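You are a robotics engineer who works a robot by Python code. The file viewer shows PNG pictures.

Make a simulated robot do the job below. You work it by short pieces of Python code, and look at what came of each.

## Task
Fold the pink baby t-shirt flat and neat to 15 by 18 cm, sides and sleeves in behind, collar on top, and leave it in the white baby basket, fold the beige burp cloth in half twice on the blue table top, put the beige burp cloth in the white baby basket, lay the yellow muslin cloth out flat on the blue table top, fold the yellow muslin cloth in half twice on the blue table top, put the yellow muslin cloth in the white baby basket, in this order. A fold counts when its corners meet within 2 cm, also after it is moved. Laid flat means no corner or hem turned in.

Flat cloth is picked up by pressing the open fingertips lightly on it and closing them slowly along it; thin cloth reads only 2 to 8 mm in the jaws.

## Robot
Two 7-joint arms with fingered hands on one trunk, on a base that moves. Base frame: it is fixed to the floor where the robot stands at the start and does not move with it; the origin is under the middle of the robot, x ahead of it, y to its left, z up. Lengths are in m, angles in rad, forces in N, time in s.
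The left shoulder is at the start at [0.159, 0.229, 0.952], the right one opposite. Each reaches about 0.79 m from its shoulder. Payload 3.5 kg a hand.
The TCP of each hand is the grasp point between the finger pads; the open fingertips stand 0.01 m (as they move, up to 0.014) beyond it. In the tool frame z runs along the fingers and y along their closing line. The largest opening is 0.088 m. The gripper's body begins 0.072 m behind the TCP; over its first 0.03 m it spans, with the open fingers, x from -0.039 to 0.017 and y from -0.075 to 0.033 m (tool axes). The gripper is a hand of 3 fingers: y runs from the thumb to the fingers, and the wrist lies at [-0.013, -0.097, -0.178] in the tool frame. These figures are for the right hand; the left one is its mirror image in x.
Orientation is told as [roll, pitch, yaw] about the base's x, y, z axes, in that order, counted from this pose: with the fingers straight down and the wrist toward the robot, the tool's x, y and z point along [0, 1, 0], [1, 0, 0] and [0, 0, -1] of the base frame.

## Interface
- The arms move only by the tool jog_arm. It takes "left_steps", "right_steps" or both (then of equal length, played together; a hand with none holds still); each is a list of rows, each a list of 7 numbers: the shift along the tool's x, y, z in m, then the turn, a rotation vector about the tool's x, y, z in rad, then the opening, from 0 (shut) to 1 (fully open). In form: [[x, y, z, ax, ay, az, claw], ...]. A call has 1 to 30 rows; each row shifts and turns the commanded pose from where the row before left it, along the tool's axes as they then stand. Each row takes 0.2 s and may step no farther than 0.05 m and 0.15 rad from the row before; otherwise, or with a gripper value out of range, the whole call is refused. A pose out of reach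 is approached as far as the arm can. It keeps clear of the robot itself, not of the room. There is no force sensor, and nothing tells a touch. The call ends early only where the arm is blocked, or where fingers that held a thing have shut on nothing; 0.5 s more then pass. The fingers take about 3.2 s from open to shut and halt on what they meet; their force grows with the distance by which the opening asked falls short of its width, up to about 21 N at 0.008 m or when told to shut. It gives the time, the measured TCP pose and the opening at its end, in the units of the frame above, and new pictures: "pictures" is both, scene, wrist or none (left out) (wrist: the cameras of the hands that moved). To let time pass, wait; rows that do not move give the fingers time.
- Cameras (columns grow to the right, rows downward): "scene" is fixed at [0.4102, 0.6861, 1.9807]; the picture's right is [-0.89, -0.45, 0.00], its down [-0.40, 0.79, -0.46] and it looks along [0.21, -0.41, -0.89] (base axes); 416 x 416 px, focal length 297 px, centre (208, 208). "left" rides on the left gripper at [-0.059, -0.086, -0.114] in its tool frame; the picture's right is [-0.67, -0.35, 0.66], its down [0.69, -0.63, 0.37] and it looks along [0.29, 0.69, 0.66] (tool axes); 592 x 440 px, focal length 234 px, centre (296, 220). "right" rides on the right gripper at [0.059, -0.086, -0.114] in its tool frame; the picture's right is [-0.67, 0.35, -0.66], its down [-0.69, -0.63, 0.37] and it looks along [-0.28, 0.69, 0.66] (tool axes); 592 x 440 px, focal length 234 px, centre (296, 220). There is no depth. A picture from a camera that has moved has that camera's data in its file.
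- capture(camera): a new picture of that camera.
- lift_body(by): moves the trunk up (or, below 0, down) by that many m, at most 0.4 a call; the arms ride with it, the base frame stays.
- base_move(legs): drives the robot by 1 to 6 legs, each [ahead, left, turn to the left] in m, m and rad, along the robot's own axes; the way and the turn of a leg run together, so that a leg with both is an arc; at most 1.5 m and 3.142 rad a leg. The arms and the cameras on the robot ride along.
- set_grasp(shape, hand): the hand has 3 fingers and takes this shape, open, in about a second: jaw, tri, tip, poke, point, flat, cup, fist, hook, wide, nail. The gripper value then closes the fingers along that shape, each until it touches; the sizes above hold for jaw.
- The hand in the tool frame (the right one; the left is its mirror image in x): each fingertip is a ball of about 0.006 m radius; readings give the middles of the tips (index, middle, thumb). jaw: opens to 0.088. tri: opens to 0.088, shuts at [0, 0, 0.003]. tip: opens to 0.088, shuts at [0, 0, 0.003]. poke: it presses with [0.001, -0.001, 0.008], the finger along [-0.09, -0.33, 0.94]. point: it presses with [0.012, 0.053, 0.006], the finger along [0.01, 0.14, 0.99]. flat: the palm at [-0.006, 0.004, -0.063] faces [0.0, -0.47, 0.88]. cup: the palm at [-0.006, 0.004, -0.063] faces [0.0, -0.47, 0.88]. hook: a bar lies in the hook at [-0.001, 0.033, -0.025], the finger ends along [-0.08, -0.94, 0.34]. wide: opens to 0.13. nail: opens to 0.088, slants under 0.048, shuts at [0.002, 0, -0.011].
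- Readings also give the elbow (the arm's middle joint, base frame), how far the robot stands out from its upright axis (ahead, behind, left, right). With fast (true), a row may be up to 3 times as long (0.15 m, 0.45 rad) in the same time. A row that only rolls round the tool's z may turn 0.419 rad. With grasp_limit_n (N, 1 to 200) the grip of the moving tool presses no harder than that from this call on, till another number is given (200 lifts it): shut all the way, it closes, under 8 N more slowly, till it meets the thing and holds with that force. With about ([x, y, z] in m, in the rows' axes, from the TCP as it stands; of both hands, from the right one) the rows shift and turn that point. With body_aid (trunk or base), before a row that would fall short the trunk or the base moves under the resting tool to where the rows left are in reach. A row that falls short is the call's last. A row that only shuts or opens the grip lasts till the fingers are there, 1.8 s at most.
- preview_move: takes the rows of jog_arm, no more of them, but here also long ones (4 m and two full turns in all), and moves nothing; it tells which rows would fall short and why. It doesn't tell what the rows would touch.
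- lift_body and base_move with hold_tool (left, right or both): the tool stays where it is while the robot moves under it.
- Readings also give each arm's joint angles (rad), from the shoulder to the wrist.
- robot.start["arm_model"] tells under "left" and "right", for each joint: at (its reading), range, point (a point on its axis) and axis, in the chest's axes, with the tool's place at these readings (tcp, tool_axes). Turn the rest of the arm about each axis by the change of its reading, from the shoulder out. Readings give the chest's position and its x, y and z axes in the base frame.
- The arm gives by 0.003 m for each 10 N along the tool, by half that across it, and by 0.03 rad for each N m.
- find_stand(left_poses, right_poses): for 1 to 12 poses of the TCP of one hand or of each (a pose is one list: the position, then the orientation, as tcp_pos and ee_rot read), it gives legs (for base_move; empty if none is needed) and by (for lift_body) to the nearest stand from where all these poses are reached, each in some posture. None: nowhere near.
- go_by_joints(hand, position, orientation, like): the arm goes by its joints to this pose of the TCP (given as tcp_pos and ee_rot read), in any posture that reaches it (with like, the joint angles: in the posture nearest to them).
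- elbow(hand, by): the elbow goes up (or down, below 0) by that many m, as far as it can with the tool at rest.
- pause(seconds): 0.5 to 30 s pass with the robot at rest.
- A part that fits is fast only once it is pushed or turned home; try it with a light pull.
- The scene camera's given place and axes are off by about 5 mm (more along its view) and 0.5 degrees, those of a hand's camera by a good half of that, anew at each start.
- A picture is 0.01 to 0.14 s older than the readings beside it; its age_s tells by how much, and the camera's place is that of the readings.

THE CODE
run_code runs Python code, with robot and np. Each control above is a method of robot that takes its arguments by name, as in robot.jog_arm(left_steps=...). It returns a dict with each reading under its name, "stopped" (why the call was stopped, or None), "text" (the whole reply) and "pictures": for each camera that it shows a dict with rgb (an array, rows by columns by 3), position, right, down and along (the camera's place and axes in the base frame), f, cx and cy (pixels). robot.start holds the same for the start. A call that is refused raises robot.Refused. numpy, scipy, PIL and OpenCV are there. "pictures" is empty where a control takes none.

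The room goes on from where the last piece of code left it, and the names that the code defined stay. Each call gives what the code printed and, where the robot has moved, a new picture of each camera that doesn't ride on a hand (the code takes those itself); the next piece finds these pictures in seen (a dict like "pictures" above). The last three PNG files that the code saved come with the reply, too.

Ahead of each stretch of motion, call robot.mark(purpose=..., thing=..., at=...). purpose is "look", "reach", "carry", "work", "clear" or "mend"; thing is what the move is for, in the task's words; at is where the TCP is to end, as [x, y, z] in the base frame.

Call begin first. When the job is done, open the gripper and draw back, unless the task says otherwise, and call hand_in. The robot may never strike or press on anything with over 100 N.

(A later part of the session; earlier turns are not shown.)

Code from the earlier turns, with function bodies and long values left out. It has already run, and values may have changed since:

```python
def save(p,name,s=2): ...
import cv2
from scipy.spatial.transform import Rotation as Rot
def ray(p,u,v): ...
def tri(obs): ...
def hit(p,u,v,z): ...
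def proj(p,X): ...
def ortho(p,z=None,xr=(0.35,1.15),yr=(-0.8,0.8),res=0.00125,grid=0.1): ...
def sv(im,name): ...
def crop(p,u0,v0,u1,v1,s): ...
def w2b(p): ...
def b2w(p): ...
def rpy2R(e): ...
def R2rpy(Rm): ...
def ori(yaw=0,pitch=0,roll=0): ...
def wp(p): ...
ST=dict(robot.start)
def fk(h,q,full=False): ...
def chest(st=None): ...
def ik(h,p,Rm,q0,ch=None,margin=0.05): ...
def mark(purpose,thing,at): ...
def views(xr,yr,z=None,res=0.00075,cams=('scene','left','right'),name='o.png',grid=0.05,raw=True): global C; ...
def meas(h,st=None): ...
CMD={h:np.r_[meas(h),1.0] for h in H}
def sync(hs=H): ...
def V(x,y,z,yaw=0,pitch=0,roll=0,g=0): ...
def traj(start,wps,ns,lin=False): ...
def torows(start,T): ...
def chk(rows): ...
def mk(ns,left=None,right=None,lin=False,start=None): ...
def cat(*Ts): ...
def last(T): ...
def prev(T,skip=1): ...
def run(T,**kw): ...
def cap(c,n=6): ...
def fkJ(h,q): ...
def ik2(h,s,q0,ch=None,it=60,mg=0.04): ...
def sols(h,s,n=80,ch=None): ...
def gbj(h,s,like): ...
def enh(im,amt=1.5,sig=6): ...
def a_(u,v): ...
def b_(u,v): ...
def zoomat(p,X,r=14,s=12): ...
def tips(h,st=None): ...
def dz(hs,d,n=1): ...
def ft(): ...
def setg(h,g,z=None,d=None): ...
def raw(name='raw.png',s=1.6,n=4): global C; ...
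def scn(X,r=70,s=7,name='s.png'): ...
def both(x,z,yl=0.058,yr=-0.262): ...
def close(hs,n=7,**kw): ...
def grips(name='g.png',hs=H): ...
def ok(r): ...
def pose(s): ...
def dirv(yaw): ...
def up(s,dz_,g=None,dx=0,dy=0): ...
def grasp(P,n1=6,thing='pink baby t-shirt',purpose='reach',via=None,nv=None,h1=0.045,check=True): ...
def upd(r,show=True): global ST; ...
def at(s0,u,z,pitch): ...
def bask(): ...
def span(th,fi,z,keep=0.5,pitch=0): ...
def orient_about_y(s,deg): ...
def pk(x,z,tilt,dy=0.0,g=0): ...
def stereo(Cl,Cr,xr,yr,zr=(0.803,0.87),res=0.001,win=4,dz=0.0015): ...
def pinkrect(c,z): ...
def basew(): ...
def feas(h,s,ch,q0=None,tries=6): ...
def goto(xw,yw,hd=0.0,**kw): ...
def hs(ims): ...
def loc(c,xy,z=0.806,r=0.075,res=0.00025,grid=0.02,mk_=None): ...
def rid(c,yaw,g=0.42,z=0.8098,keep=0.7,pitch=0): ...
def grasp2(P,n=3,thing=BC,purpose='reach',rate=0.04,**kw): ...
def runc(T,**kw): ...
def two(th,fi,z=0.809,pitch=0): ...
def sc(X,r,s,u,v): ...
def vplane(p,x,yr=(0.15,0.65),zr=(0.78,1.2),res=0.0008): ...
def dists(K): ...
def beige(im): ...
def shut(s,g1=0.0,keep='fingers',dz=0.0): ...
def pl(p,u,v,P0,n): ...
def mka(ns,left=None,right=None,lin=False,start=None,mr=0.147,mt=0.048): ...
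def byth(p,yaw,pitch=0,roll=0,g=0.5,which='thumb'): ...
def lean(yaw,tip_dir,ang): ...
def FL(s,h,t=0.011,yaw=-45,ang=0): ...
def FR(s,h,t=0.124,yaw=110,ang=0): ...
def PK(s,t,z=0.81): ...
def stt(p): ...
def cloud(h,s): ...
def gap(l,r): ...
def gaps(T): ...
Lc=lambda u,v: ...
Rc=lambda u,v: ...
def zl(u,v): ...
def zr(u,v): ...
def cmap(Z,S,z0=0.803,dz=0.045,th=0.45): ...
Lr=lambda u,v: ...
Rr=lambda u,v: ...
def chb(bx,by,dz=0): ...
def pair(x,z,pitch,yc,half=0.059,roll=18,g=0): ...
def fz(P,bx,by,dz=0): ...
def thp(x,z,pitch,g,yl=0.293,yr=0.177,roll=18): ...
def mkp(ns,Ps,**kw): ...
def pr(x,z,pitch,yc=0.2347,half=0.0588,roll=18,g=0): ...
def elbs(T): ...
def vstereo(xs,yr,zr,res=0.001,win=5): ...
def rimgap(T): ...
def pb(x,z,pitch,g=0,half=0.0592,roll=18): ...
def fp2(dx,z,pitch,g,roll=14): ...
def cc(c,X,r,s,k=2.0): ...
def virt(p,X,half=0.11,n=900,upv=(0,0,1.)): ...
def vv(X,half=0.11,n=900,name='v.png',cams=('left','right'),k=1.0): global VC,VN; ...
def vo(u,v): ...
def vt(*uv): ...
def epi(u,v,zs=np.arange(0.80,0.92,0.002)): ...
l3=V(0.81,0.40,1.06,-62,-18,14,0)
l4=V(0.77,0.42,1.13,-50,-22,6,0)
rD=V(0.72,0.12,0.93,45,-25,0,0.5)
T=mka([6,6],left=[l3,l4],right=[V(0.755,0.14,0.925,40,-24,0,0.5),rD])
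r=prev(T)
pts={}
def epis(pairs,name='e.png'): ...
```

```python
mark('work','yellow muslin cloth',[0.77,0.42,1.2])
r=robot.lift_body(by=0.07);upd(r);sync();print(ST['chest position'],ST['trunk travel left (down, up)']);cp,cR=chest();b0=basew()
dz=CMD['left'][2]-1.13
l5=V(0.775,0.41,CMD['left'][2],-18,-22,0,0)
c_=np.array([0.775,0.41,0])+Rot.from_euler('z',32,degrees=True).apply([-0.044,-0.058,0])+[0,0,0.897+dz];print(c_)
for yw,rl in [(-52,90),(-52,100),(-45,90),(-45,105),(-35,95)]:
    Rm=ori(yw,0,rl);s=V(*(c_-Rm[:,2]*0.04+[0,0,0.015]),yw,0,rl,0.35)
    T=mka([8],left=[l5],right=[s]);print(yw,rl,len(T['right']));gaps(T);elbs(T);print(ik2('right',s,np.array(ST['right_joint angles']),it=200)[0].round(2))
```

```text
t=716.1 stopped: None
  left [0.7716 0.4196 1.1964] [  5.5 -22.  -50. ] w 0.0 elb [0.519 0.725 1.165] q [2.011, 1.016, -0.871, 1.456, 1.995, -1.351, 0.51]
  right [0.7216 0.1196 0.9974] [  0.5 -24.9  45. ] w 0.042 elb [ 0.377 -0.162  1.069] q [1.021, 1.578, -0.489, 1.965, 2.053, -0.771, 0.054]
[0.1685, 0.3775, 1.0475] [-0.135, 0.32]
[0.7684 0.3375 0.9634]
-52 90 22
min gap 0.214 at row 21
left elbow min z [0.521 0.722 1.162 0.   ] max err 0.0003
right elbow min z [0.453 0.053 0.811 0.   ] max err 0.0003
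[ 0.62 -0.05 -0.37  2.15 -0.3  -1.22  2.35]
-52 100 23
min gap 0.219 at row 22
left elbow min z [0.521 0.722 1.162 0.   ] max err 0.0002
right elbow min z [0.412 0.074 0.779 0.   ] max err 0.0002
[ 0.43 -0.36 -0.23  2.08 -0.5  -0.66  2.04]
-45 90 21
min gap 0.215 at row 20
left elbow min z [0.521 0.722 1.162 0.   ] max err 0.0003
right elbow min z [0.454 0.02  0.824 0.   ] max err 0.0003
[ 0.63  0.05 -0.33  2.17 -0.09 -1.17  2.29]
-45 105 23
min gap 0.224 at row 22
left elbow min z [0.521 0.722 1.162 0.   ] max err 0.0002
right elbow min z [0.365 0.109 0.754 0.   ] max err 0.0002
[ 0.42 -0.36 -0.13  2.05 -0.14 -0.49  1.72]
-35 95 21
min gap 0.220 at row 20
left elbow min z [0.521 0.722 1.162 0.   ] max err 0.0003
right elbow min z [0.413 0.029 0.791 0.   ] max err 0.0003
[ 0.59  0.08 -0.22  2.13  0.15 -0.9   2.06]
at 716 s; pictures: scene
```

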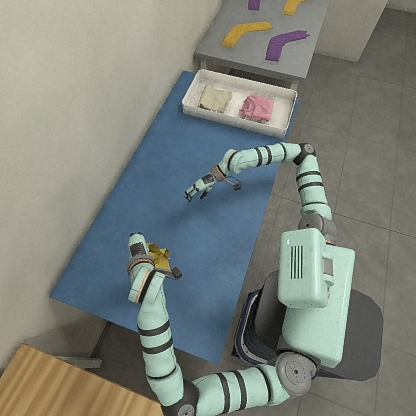

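```python
def elbs2(T):
    out={}
    for h in T:
        q=np.array(ST[h+'_joint angles']);E_=[]
        for s in T[h]:
            q,e,el=ik2(h,s,q);E_.append(np.r_[el,e])
        E_=np.array(E_);out[h]=(E_[E_[:,2].argmin(),:3].round(2).tolist(),round(float(E_[:,3].max()),4),q.round(2).tolist())
    print(out);return out
for zl_,xl in [(1.28,0.76),(1.32,0.75)]:
  for yw,rl in [(-48,60),(-48,75),(-35,75),(-35,90)]:
    l5=V(xl,0.38,zl_,-18,-30,0,0);c_=np.array([xl,0.38,zl_])+Rot.from_euler('z',32,degrees=True).apply([-0.044,-0.058,0])+[0,0,-0.233]
    Rm=ori(yw,0,rl);s=V(*(c_-Rm[:,2]*0.04+[0,0,0.015]),yw,0,rl,0.35)
    T=mka([8],left=[l5],right=[s]);print(zl_,yw,rl,len(T['right']),end=' ');elbs2(T)
```

```text
1.28 -48 60 19 {'left': ([0.52, 0.72, 1.16], 0.0003, [2.34, 0.9, -1.09, 1.43, 1.68, -1.53, 1.29]), 'right': ([0.54, 0.1, 0.91], 0.0001, [1.29, 0.34, -0.28, 2.18, 1.19, -2.68, 2.96])}
1.28 -48 75 20 {'left': ([0.52, 0.72, 1.16], 0.0003, [2.34, 0.9, -1.09, 1.43, 1.68, -1.53, 1.29]), 'right': ([0.52, 0.03, 0.9], 0.0002, [1.18, 0.55, -0.44, 2.3, 0.81, -2.17, 2.96])}
1.28 -35 75 18 {'left': ([0.52, 0.72, 1.16], 0.0003, [2.34, 0.9, -1.09, 1.43, 1.68, -1.53, 1.29]), 'right': ([0.5, -0.07, 0.99], 0.0002, [1.29, 1.02, -0.62, 2.29, 0.88, -1.56, 2.96])}
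1.28 -35 90 20 {'left': ([0.52, 0.72, 1.16], 0.0003, [2.34, 0.9, -1.09, 1.43, 1.68, -1.53, 1.29]), 'right': ([0.48, -0.06, 0.91], 0.0002, [1.02, 0.86, -0.52, 2.31, 0.45, -1.36, 2.96])}
1.32 -48 60 19 {'left': ([0.52, 0.72, 1.16], 0.0003, [2.42, 0.87, -1.08, 1.31, 1.75, -1.58, 1.23]), 'right': ([0.55, 0.13, 0.93], 0.0096, [1.37, 0.25, -0.18, 2.15, 1.26, -2.82, 2.96])}
1.32 -48 75 20 {'left': ([0.52, 0.72, 1.16], 0.0003, [2.42, 0.87, -1.08, 1.31, 1.75, -1.58, 1.23]), 'right': ([0.54, 0.06, 0.92], 0.0002, [1.26, 0.45, -0.33, 2.29, 0.94, -2.37, 2.96])}
1.32 -35 75 18 {'left': ([0.52, 0.72, 1.16], 0.0003, [2.42, 0.87, -1.08, 1.31, 1.76, -1.58, 1.23]), 'right': ([0.51, -0.06, 1.01], 0.0002, [1.37, 1.01, -0.55, 2.29, 1.04, -1.67, 2.96])}
1.32 -35 90 20 {'left': ([0.52, 0.72, 1.16], 0.0003, [2.42, 0.87, -1.08, 1.31, 1.75, -1.58, 1.23]), 'right': ([0.49, -0.05, 0.93], 0.0002, [1.11, 0.86, -0.46, 2.34, 0.62, -1.49, 2.96])}
at 716 s; pictures: none, as the robot has not moved
```

```python
zl_,xl,yl=1.28,0.75,0.39
l5=V(xl,yl,zl_,12,-28,0,0);c_=np.array([xl,yl,zl_])+Rot.from_euler('z',62,degrees=True).apply([-0.044,-0.058,0])+[0,0,-0.233];print(c_)
for yw,rl in [(-18,70),(-18,80),(-18,90)]:
    Rm=ori(yw,0,rl);s=V(*(c_-Rm[:,2]*0.06+[0,0,0.012]),yw,0,rl,0.35)
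    T=mka([10],left=[l5],right=[s]);print(yw,rl,len(T['right']),end=' ');elbs2(T)
yw,rl=-18,78
Rm=ori(yw,0,rl);s=V(*(c_-Rm[:,2]*0.065+[0,0,0.008]),yw,0,rl,0.35)
T=mka([14],left=[l5],right=[s]);gaps(T);r=prev(T);o=elbs2(T)
print(np.array(T['right'])[:,:3].round(2).tolist())
```

```text
[0.7806 0.3239 1.047 ]
-18 70 16 {'left': ([0.52, 0.72, 1.16], 0.0003, [2.56, 0.74, -1.36, 1.31, 1.82, -1.99, 1.88]), 'right': ([0.48, -0.1, 1.05], 0.0002, [1.42, 1.23, -0.77, 2.04, 1.1, -0.9, 2.43])}
-18 80 17 {'left': ([0.52, 0.72, 1.16], 0.0002, [2.56, 0.74, -1.36, 1.31, 1.82, -1.99, 1.88]), 'right': ([0.47, -0.1, 1.0], 0.0003, [1.21, 1.16, -0.63, 2.07, 0.85, -0.79, 2.53])}
-18 90 19 {'left': ([0.52, 0.72, 1.16], 0.0003, [2.56, 0.74, -1.36, 1.31, 1.82, -1.99, 1.88]), 'right': ([0.46, -0.09, 0.93], 0.0002, [0.99, 0.98, -0.45, 2.07, 0.67, -0.71, 2.51])}
min gap 0.184 at row 16
left n 17 max step (np.float64(0.008), np.float64(0.093))
right n 17 max step (np.float64(0.015), np.float64(0.143))
every row is in reach
left fingertips at the last pose, as now bent (base frame): [[0.701, 0.475, 1.28], [0.691, 0.487, 1.277], [0.696, 0.479, 1.28]]
right fingertips at the last pose, as now bent (base frame): [[0.749, 0.354, 1.074], [0.748, 0.352, 1.06], [0.695, 0.363, 1.069]]
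{'left': ([0.52, 0.72, 1.16], 0.0002, [2.56, 0.74, -1.36, 1.31, 1.82, -1.99, 1.88]), 'right': ([0.47, -0.11, 1.01], 0.0003, [1.23, 1.19, -0.65, 2.08, 0.9, -0.79, 2.5])}
[[0.72, 0.12, 1.0], [0.72, 0.13, 1.0], [0.72, 0.13, 1.0], [0.73, 0.14, 1.01], [0.73, 0.15, 1.01], [0.73, 0.16, 1.02], [0.74, 0.17, 1.02], [0.74, 0.19, 1.03], [0.74, 0.2, 1.04], [0.75, 0.21, 1.04], [0.75, 0.22, 1.05], [0.75, 0.23, 1.05], [0.76, 0.24, 1.06], [0.76, 0.25, 1.06], [0.76, 0.26, 1.07], [0.76, 0.26, 1.07], [0.76, 0.26, 1.07]]
at 718 s; pictures: scene
```

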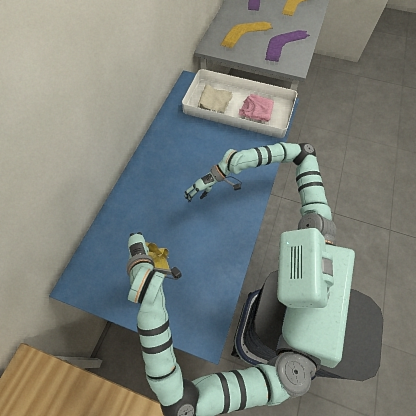

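```python
s=V(*(c_-Rm[:,2]*0.08+[0,0,0.0]),yw,0,rl,0.35)
T=mka([14],left=[l5],right=[s])
mark('reach','yellow muslin cloth',c_);runc(T);robot.pause(seconds=1.0);ft();raw(n=6);vv(c_+[-0.01,0.03,0.01],0.10)
```

```text
t=722.7 stopped: None
  left [0.7478 0.3898 1.2817] [  0.2 -28.5  12. ] w 0.0 elb [0.479 0.615 1.282] q [2.571, 0.749, -1.354, 1.332, 1.826, -2.018, 1.904]
  right [0.7548 0.2491 1.0651] [ 77.9   0.  -18.2] w 0.0302 elb [ 0.454 -0.119  1.01 ] q [1.162, 1.227, -0.581, 2.119, 0.923, -0.792, 2.48]
   err left [-2.2 -0.2  1.7 -0.  -0.5  0.2]
   err right [-1.6 -0.4  1.5 -0.2  0.  -0.1]
   left [-0.0057  0.003   0.0043  0.0086 -0.001   0.0042 -0.0001  0.0013  0.0018] tipz [1.2793 1.2776 1.2807]
   right [ 0.0052  0.0211  0.0044 -0.0093  0.0221  0.003  -0.0004 -0.0216  0.0024] tipz [1.0693 1.0554 1.0642]
at 724 s; pictures: scene, raw.png, v.png
```

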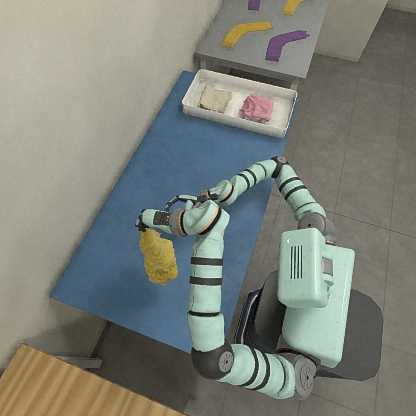

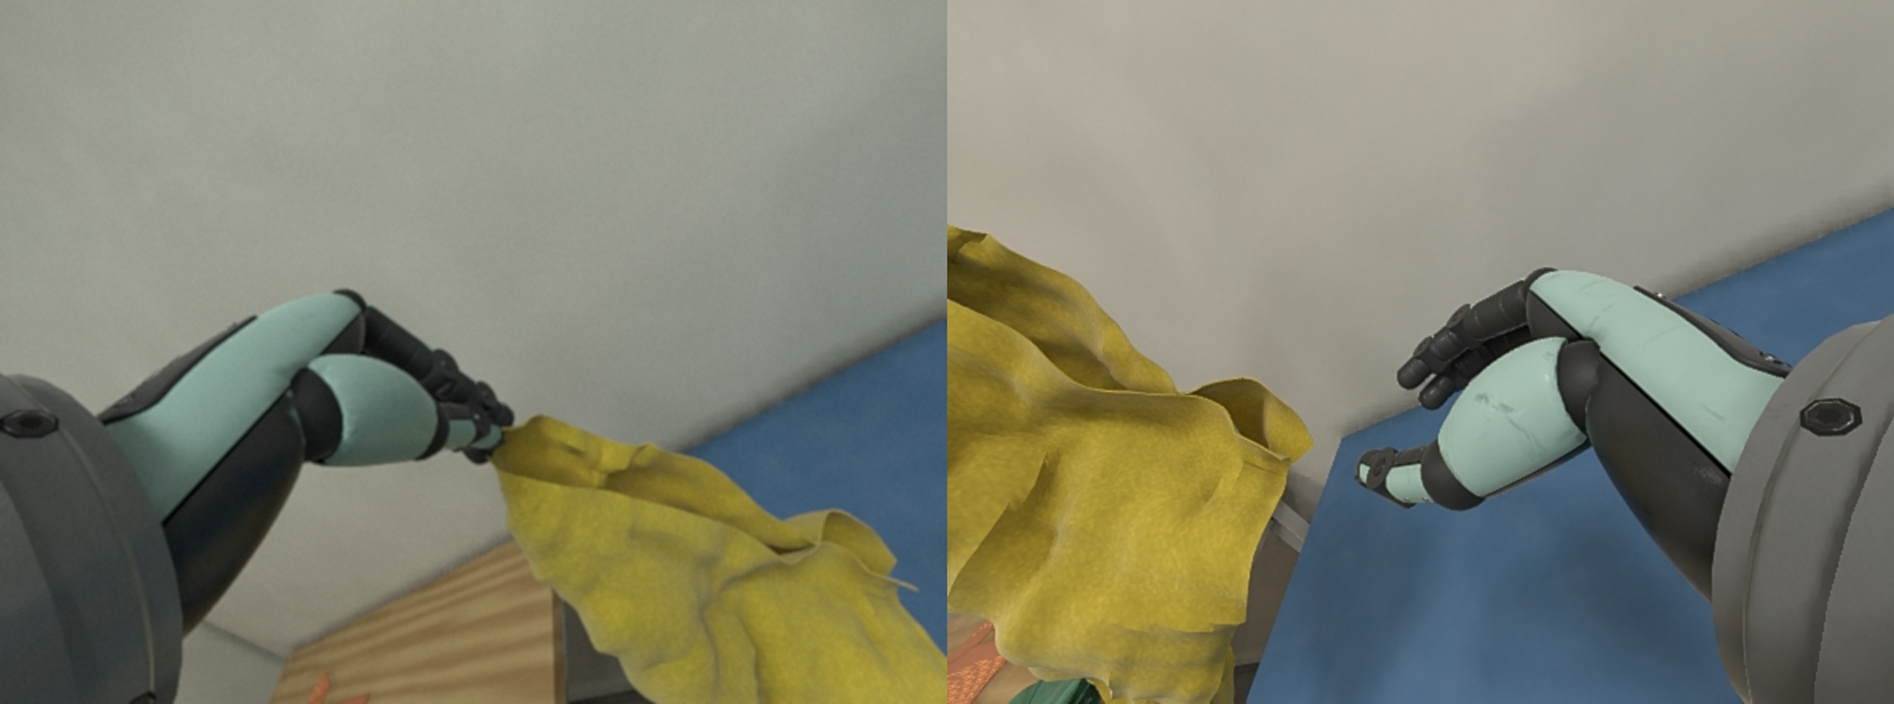

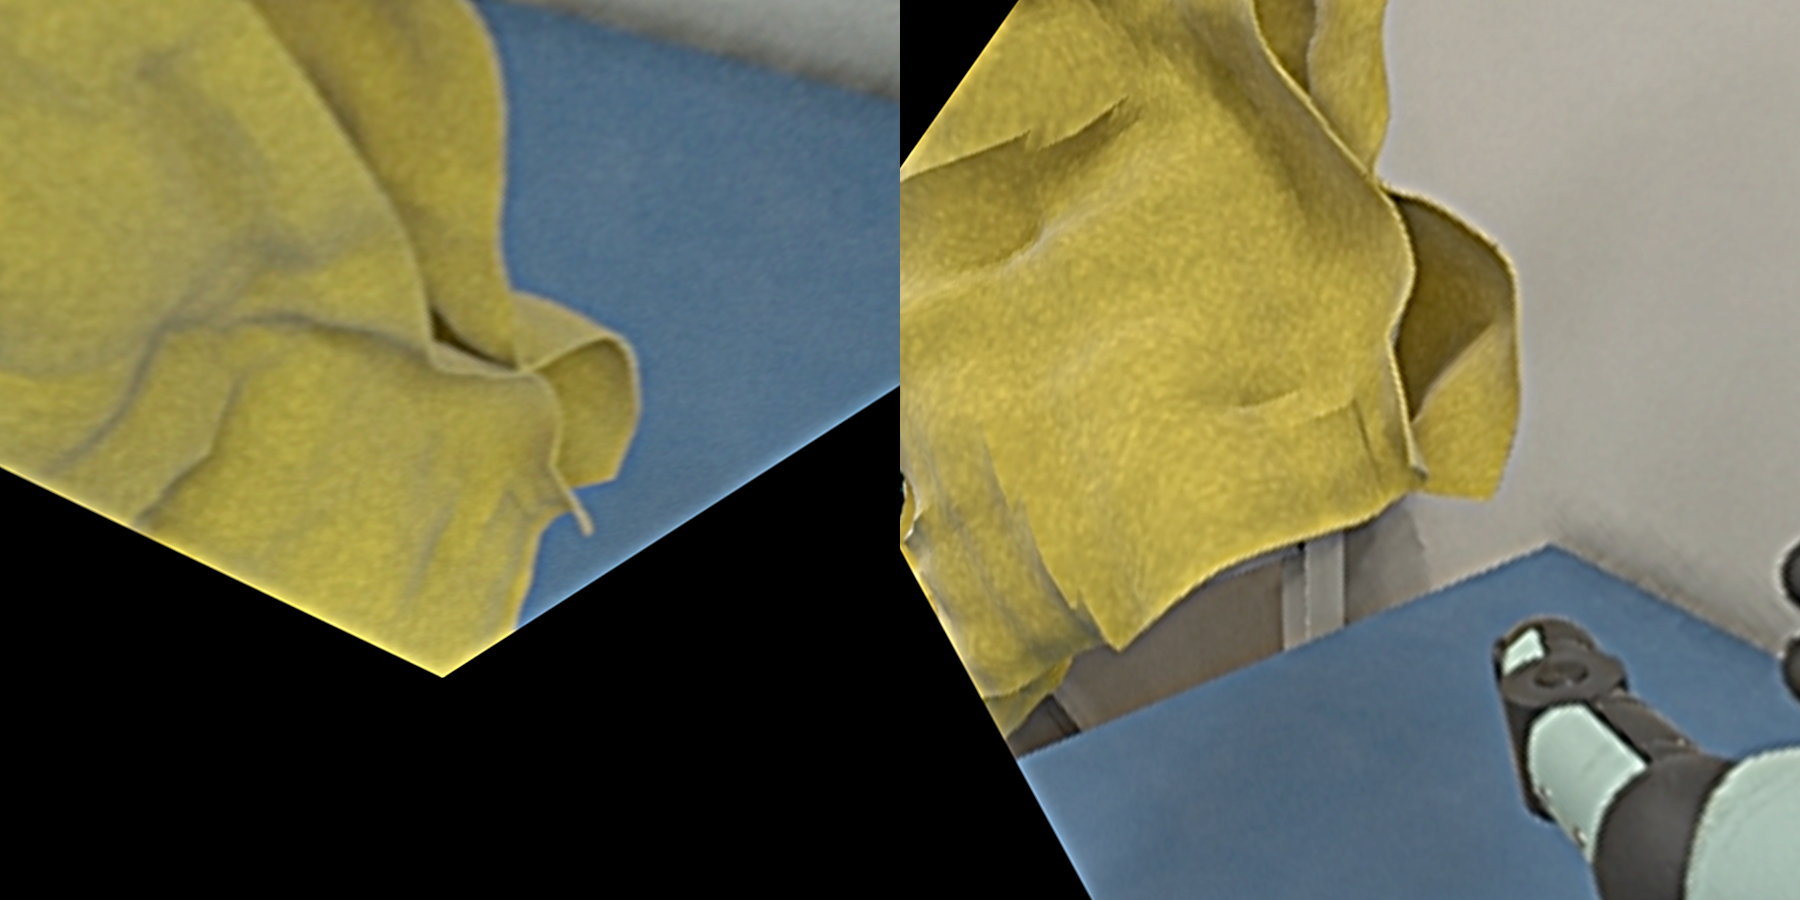

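```python
raw(n=5);vv(c_+[-0.01,0.03,0.01],0.10)
for nm,uv in dict(Rc=(617,480,1495,498),Rmid=(640,410,1522,385),Lc=(590,533,1425,475),knee=(620,338,1503,250),waist=(525,372,1382,183),Lk=(552,465,1395,350),bot=(570,488,1430,495)).items():
    print(nm,end=' ');pts[nm]=vt(*uv)
print(tips('right'))
epis([(1495,498),(1425,475),(1522,385),(1430,495),(1395,350),(1410,470)])
```

```text
Rc [0.7771 0.3163 1.0572] [0.0012, 0.0012]
Rmid [0.7823 0.3156 1.0802] [0.0008, 0.0008]
Lc [0.7591 0.3174 1.0665] [0.0015, 0.0015]
knee [0.7821 0.3225 1.1051] [0.0009, 0.0009]
waist [0.7622 0.3353 1.1175] [0.0015, 0.0015]
Lk [0.7603 0.3279 1.0881] [0.0011, 0.0011]
bot [0.7706 0.3262 1.0565] [0.0004, 0.0004]
[[0.7765 0.2477 1.0693]
 [0.7761 0.2432 1.0554]
 [0.735  0.258  1.0642]]
at 724 s; pictures: raw.png, v.png, e.png
```

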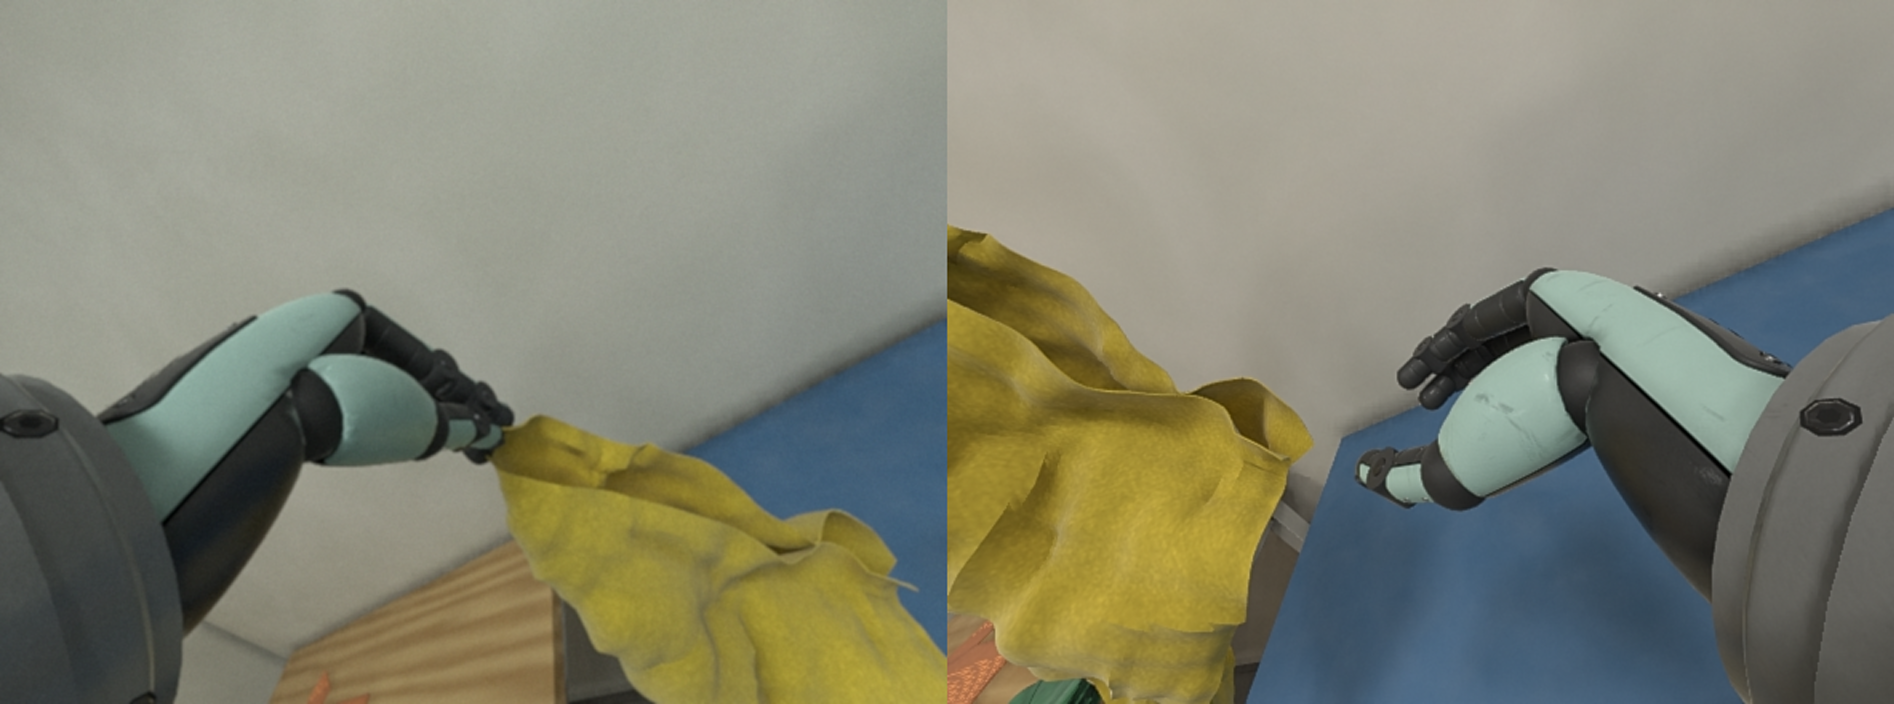

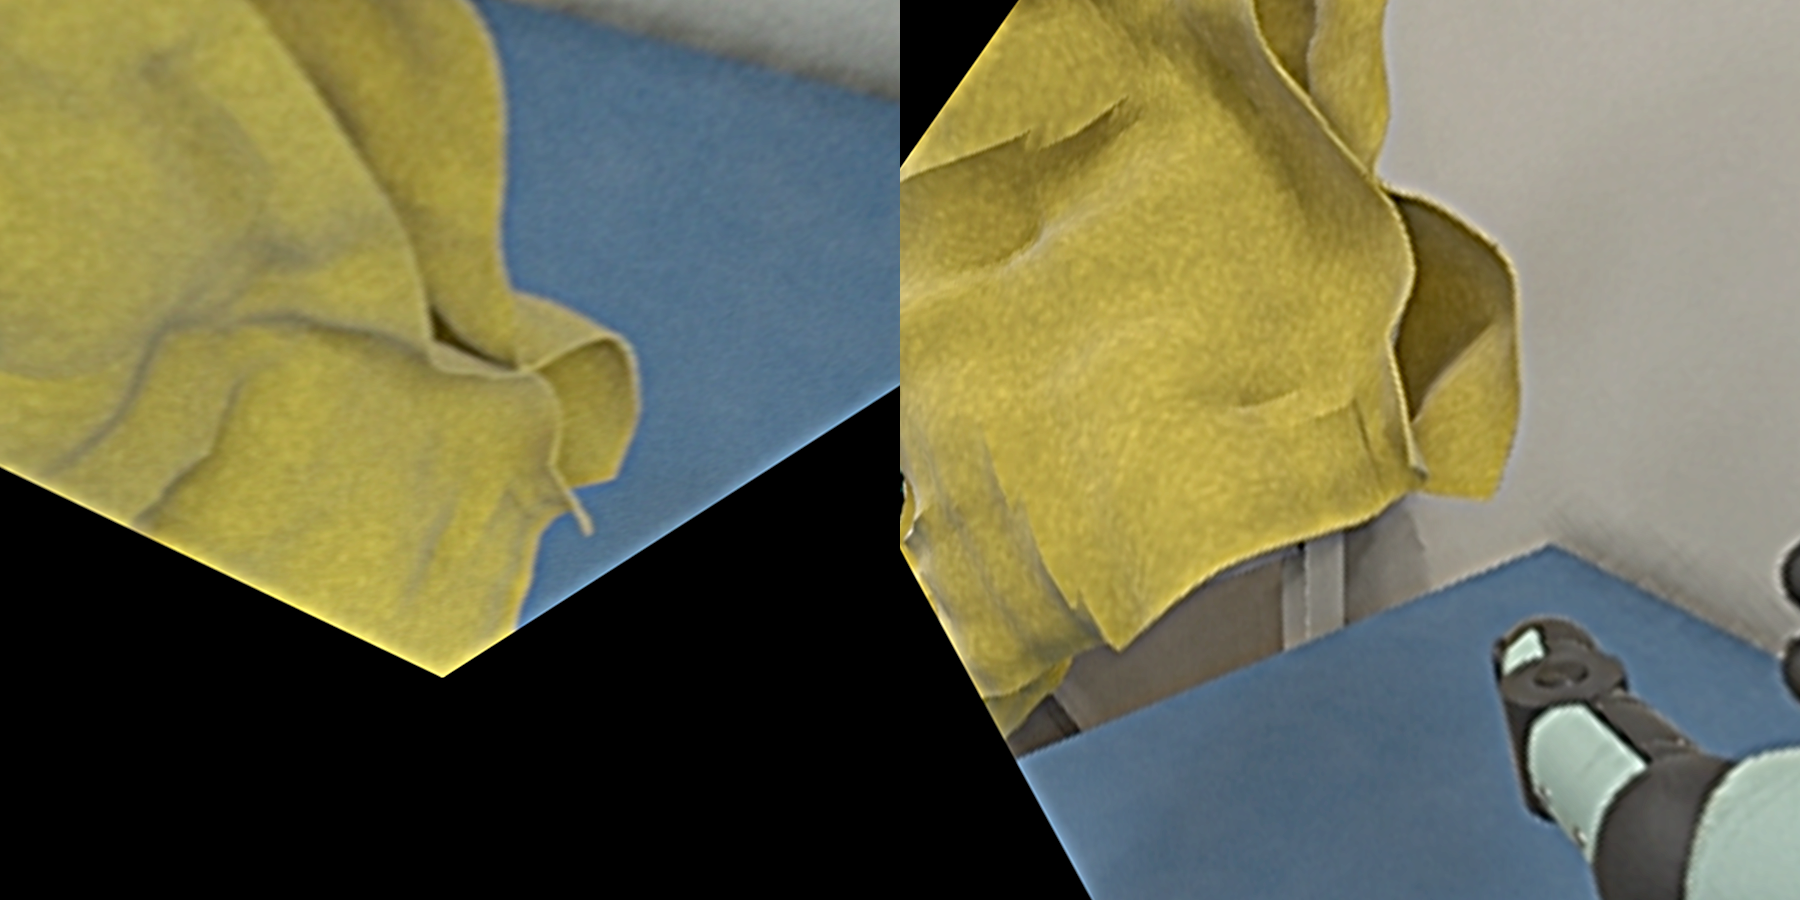

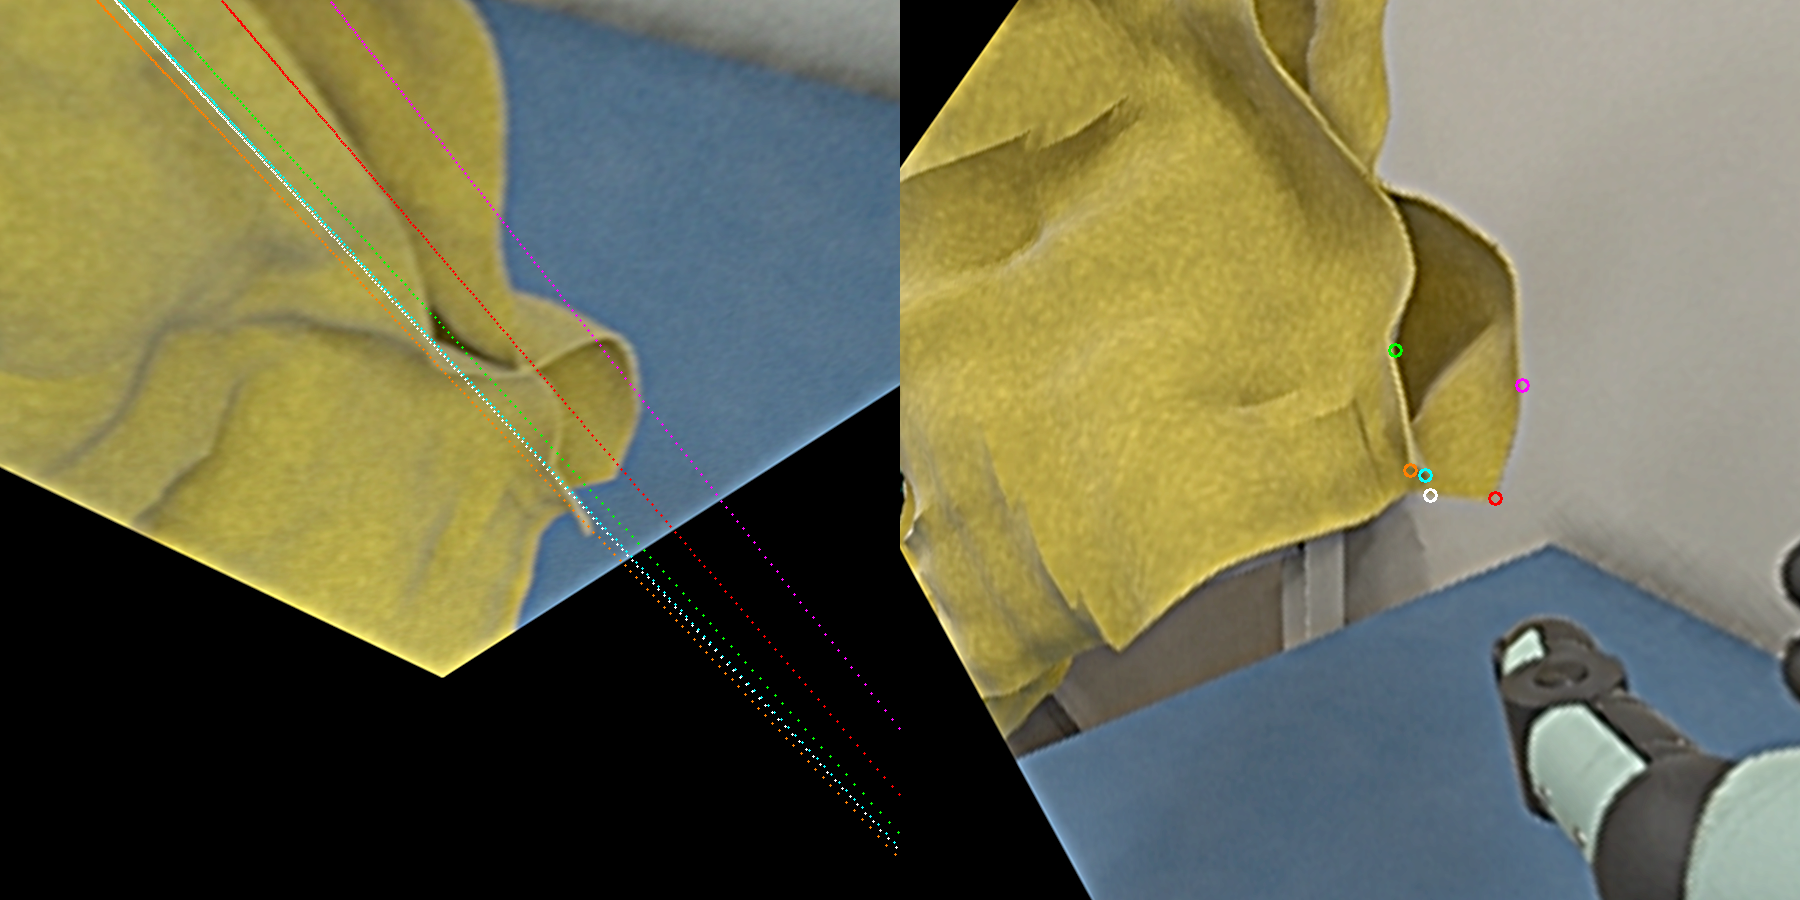

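```python
yw,rl=-4,80
a1=byth([0.769,0.295,1.076],yw,0,rl,0.3);a2=byth([0.7715,0.333,1.0715],yw,0,rl,0.28)
T=mka([3,4],right=[a1,a2]);r=prev(T);elbs2(T)
if ok(r):
    runc(T);raw(n=4);vv([0.772,0.33,1.075],0.06)
```

```text
right n 7 max step (np.float64(0.024), np.float64(0.119))
every row is in reach
right fingertips at the last pose, as now bent (base frame): [[0.763, 0.429, 1.078], [0.764, 0.426, 1.064], [0.72, 0.425, 1.073]]
{'right': ([0.46, -0.11, 1.01], 0.0002, [1.43, 1.04, -0.85, 1.78, 1.2, -0.48, 2.02])}
t=725.6 stopped: None
  left [0.7476 0.3899 1.2819] [  0.2 -28.5  12. ] w 0.0 elb [0.478 0.615 1.283] q [2.567, 0.75, -1.356, 1.337, 1.826, -2.018, 1.908]
  right [0.7889 0.3284 1.0737] [80.  -0.2 -4.2] w 0.0235 elb [ 0.509 -0.065  1.024] q [1.412, 1.042, -0.82, 1.81, 1.171, -0.506, 2.053]
   err right [-0.7 -0.9  1.8 -0.2 -0.2 -0. ]
at 726 s; pictures: scene, raw.png, v.png
```

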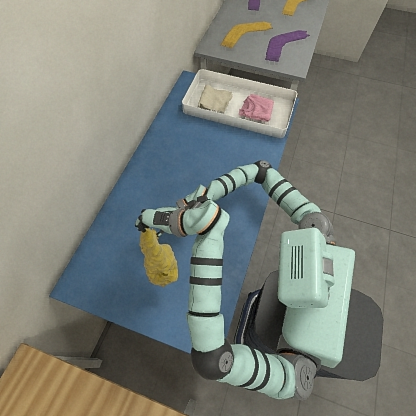

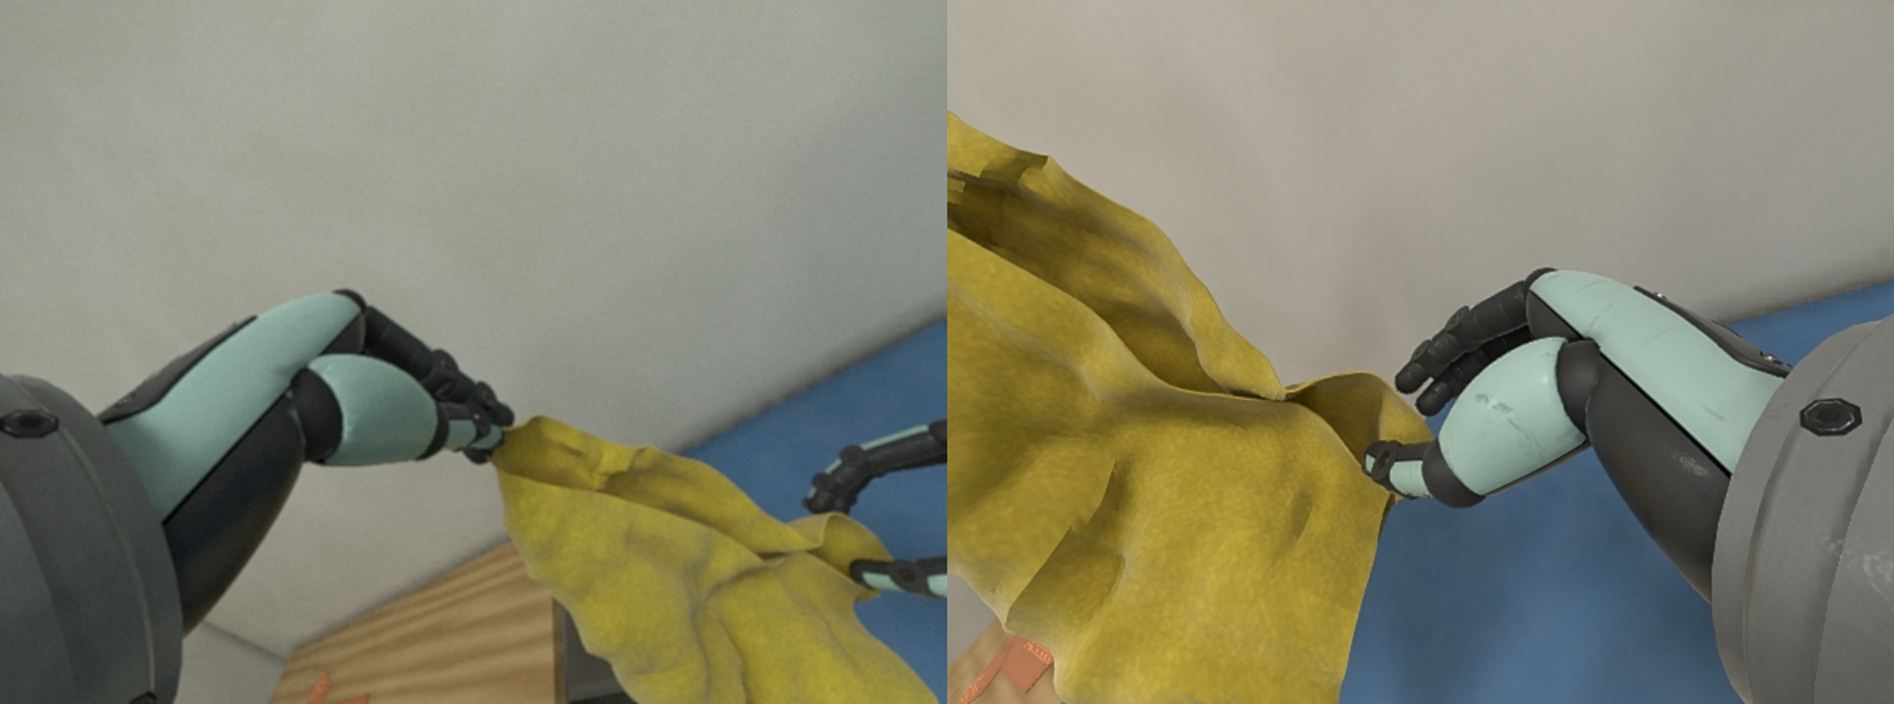

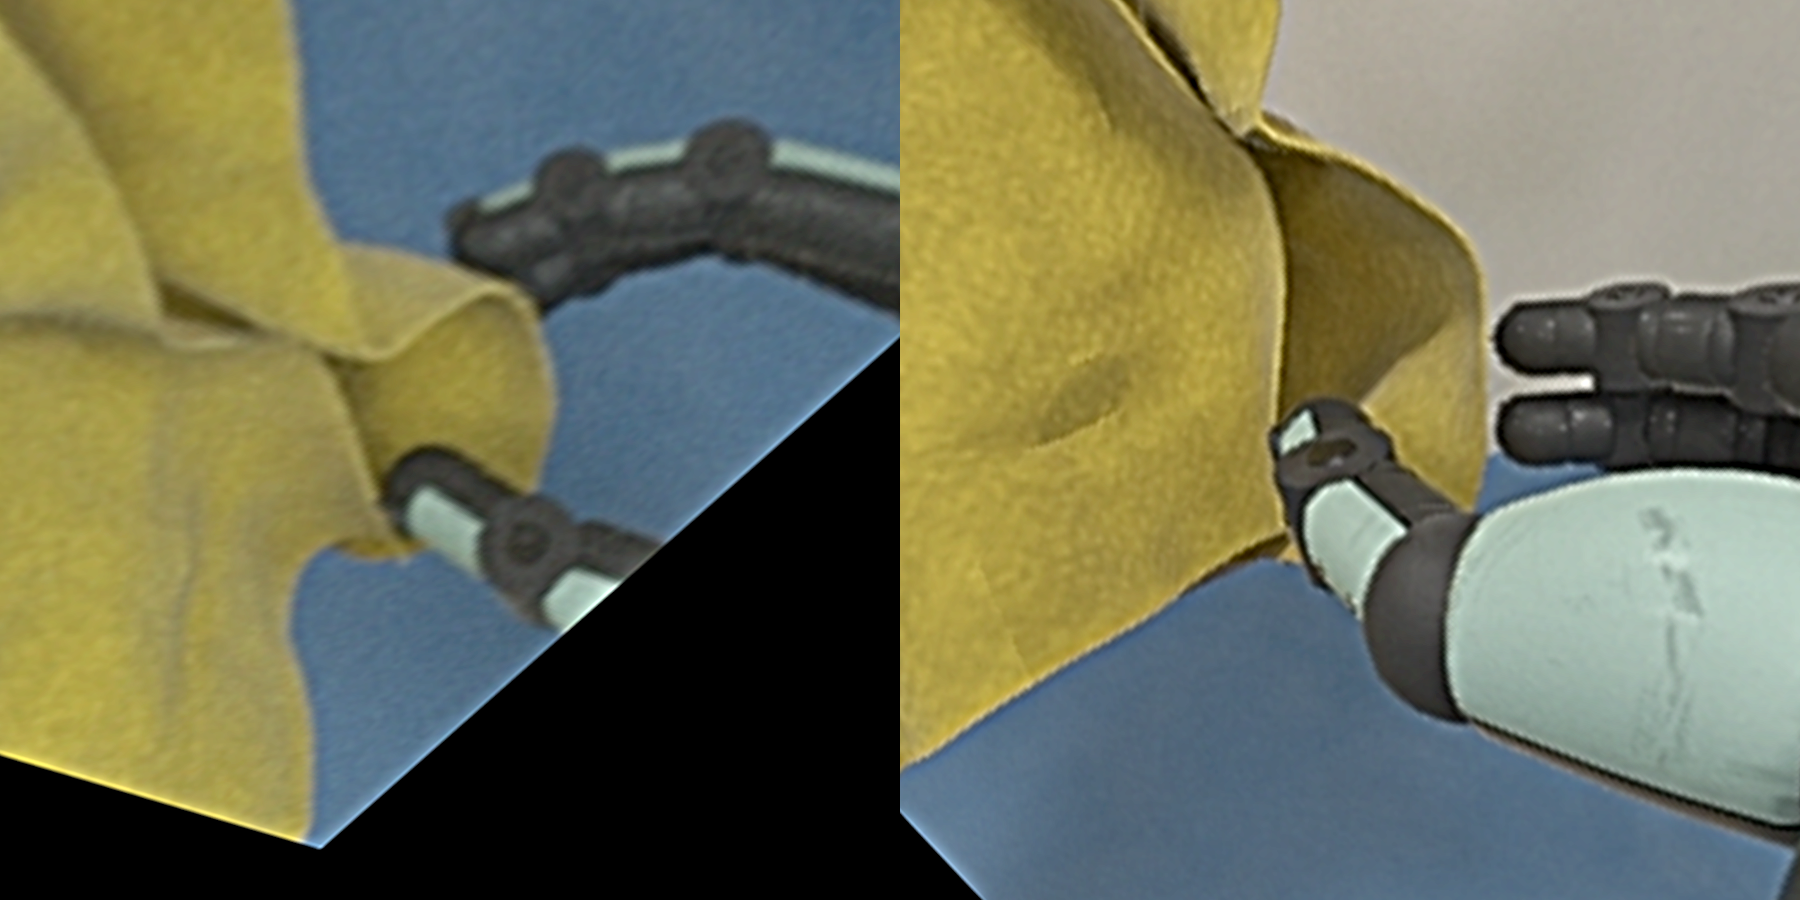

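```python
raw(n=4);vv([0.772,0.33,1.075],0.06)
for nm,uv in dict(Rmid=(555,400,1485,370),knee=(515,285,1465,240),low=(538,490,1478,500),Lhem=(385,510,1280,525),thumb=(420,485,1322,430)).items():
    print(nm,end=' ');pts[nm]=vt(*uv)
print(tips('right'))
```

```text
Rmid [0.777  0.3152 1.09  ] [0.0033, 0.0033]
knee [0.7826 0.323  1.1035] [0.0012, 0.0012]
low [0.7754 0.3154 1.0709] [0.0051, 0.0051]
Lhem [0.7674 0.3388 1.0606] [0.0012, 0.0012]
thumb [0.7667 0.332  1.078 ] [0.002, 0.002]
[[0.8076 0.3319 1.0782]
 [0.807  0.3281 1.0649]
 [0.7719 0.3318 1.0733]]
at 726 s; pictures: raw.png, v.png
```

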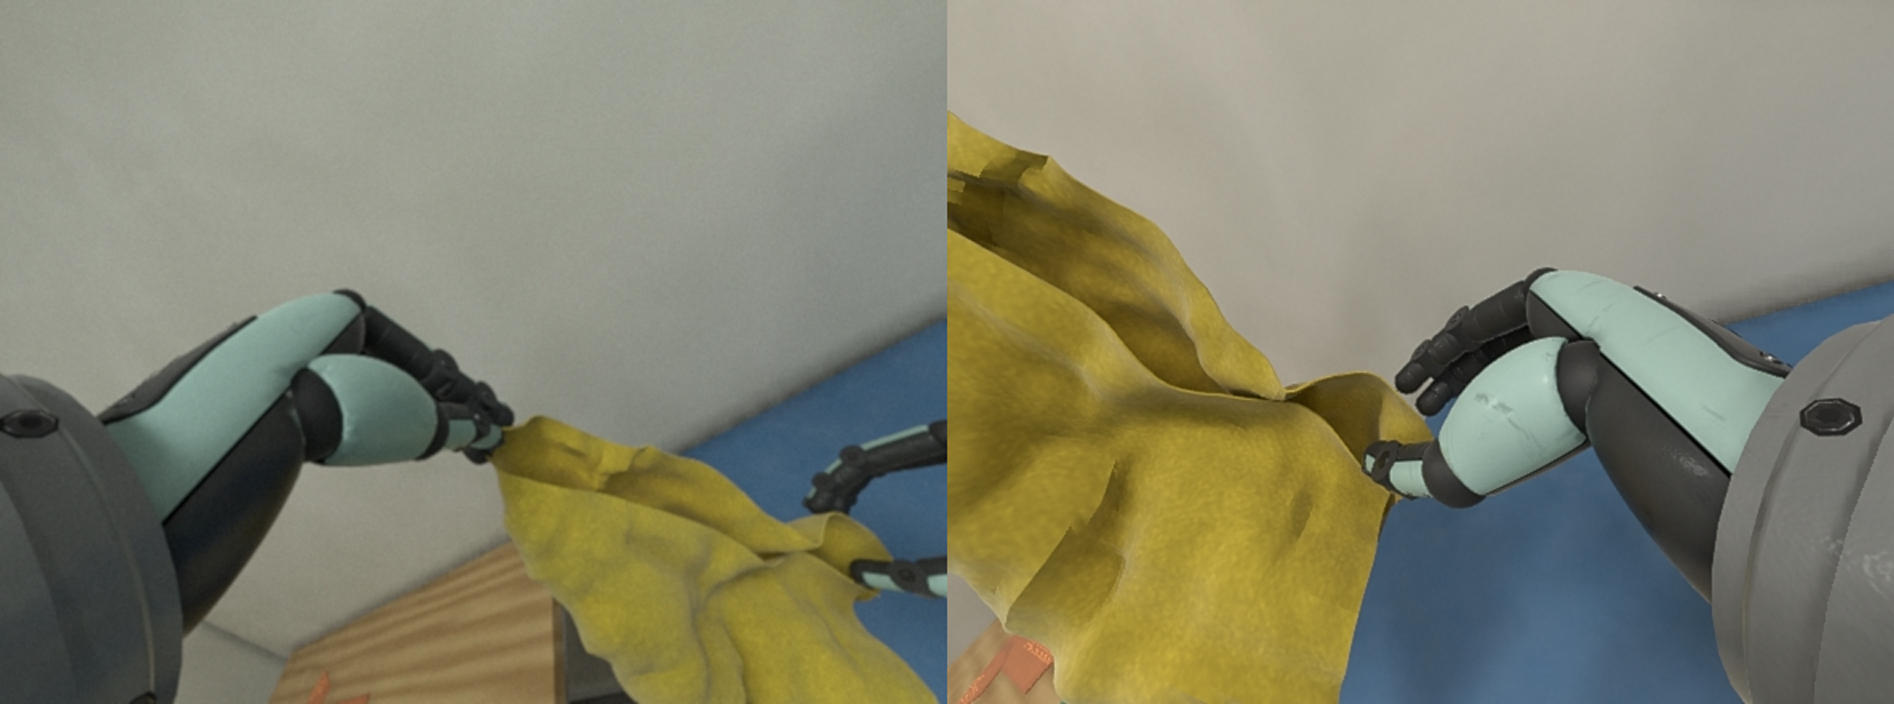

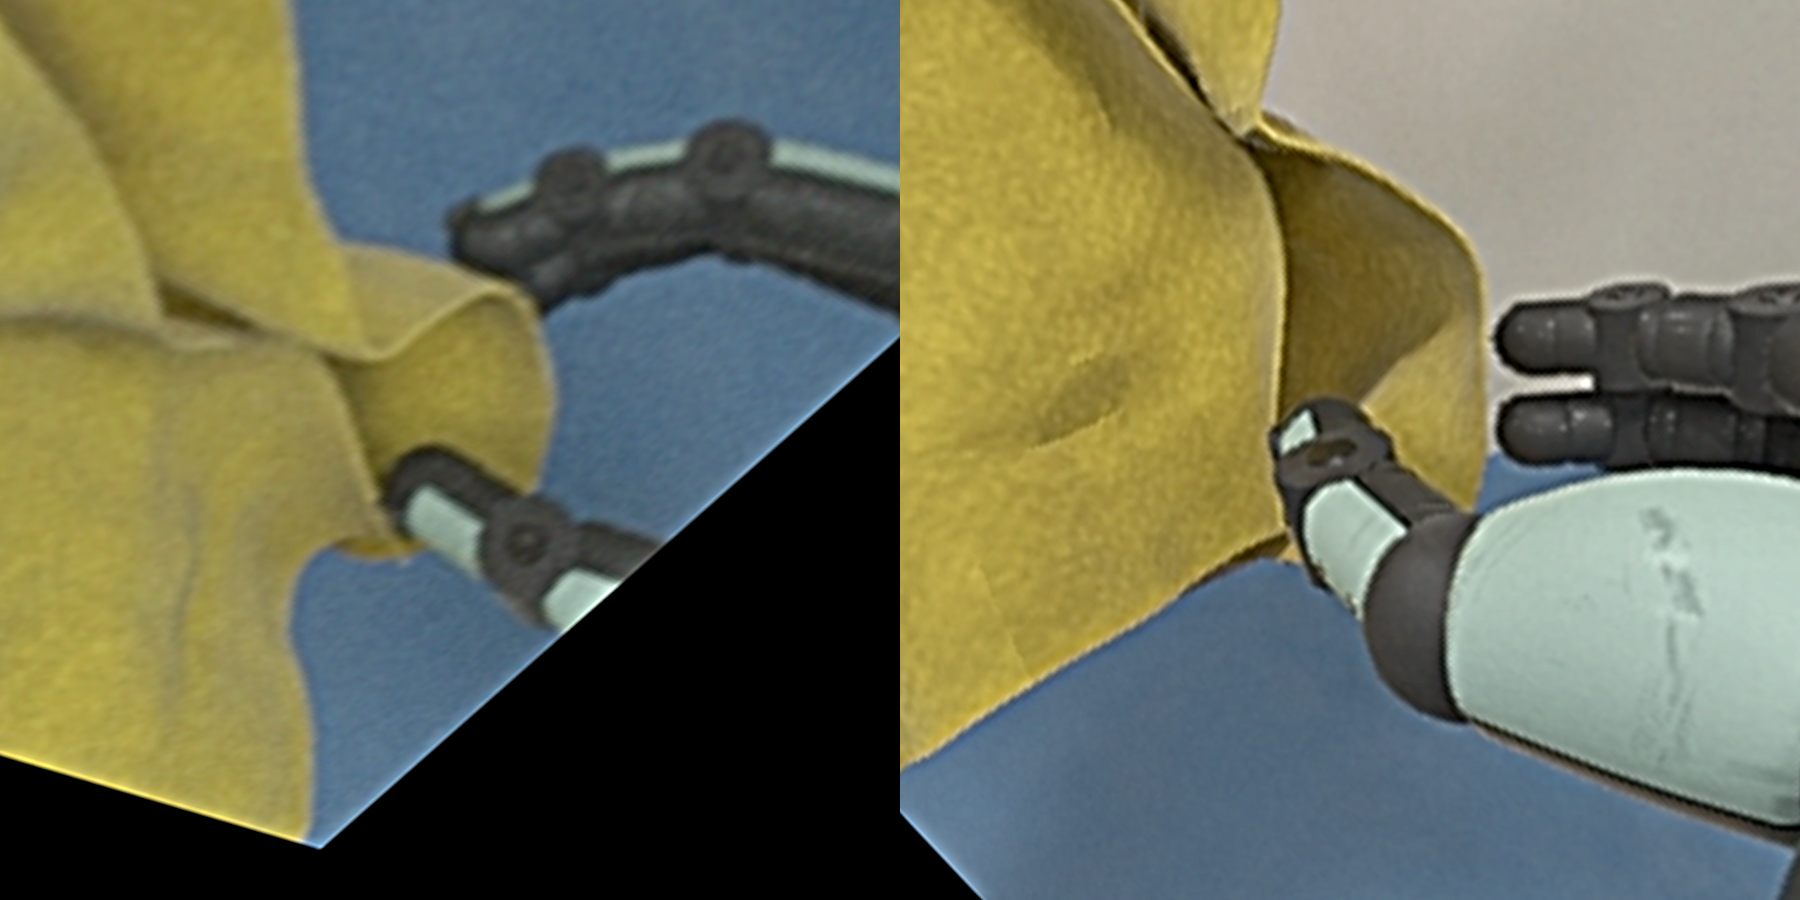

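```python
a3=byth([0.777,0.336,1.0725],yw,0,rl,0.0)
T=mka([6,2],right=[a3,a3],lin=True)
runc(T);ft();raw(n=4);vv([0.772,0.33,1.075],0.06)
```

```text
t=728.3 stopped: None
  left [0.7477 0.39   1.2818] [  0.2 -28.5  12. ] w 0.0 elb [0.478 0.615 1.283] q [2.567, 0.75, -1.356, 1.335, 1.826, -2.016, 1.908]
  right [0.7816 0.333  1.0752] [80.  -0.2 -4.2] w 0.0 elb [ 0.509 -0.064  1.021] q [1.4, 1.035, -0.801, 1.84, 1.136, -0.539, 2.101]
   err right [-1.2 -0.1  2.3 -0.2 -0.2 -0. ]
   left [-0.0057  0.003   0.0043  0.0086 -0.001   0.0042 -0.0001  0.0013  0.0018] tipz [1.2794 1.2777 1.2808]
   right [ 0.0064  0.0024  0.0043 -0.0103 -0.0003  0.004   0.0003 -0.0064  0.0031] tipz [1.0808 1.0644 1.0749]
at 730 s; pictures: scene, raw.png, v.png
```

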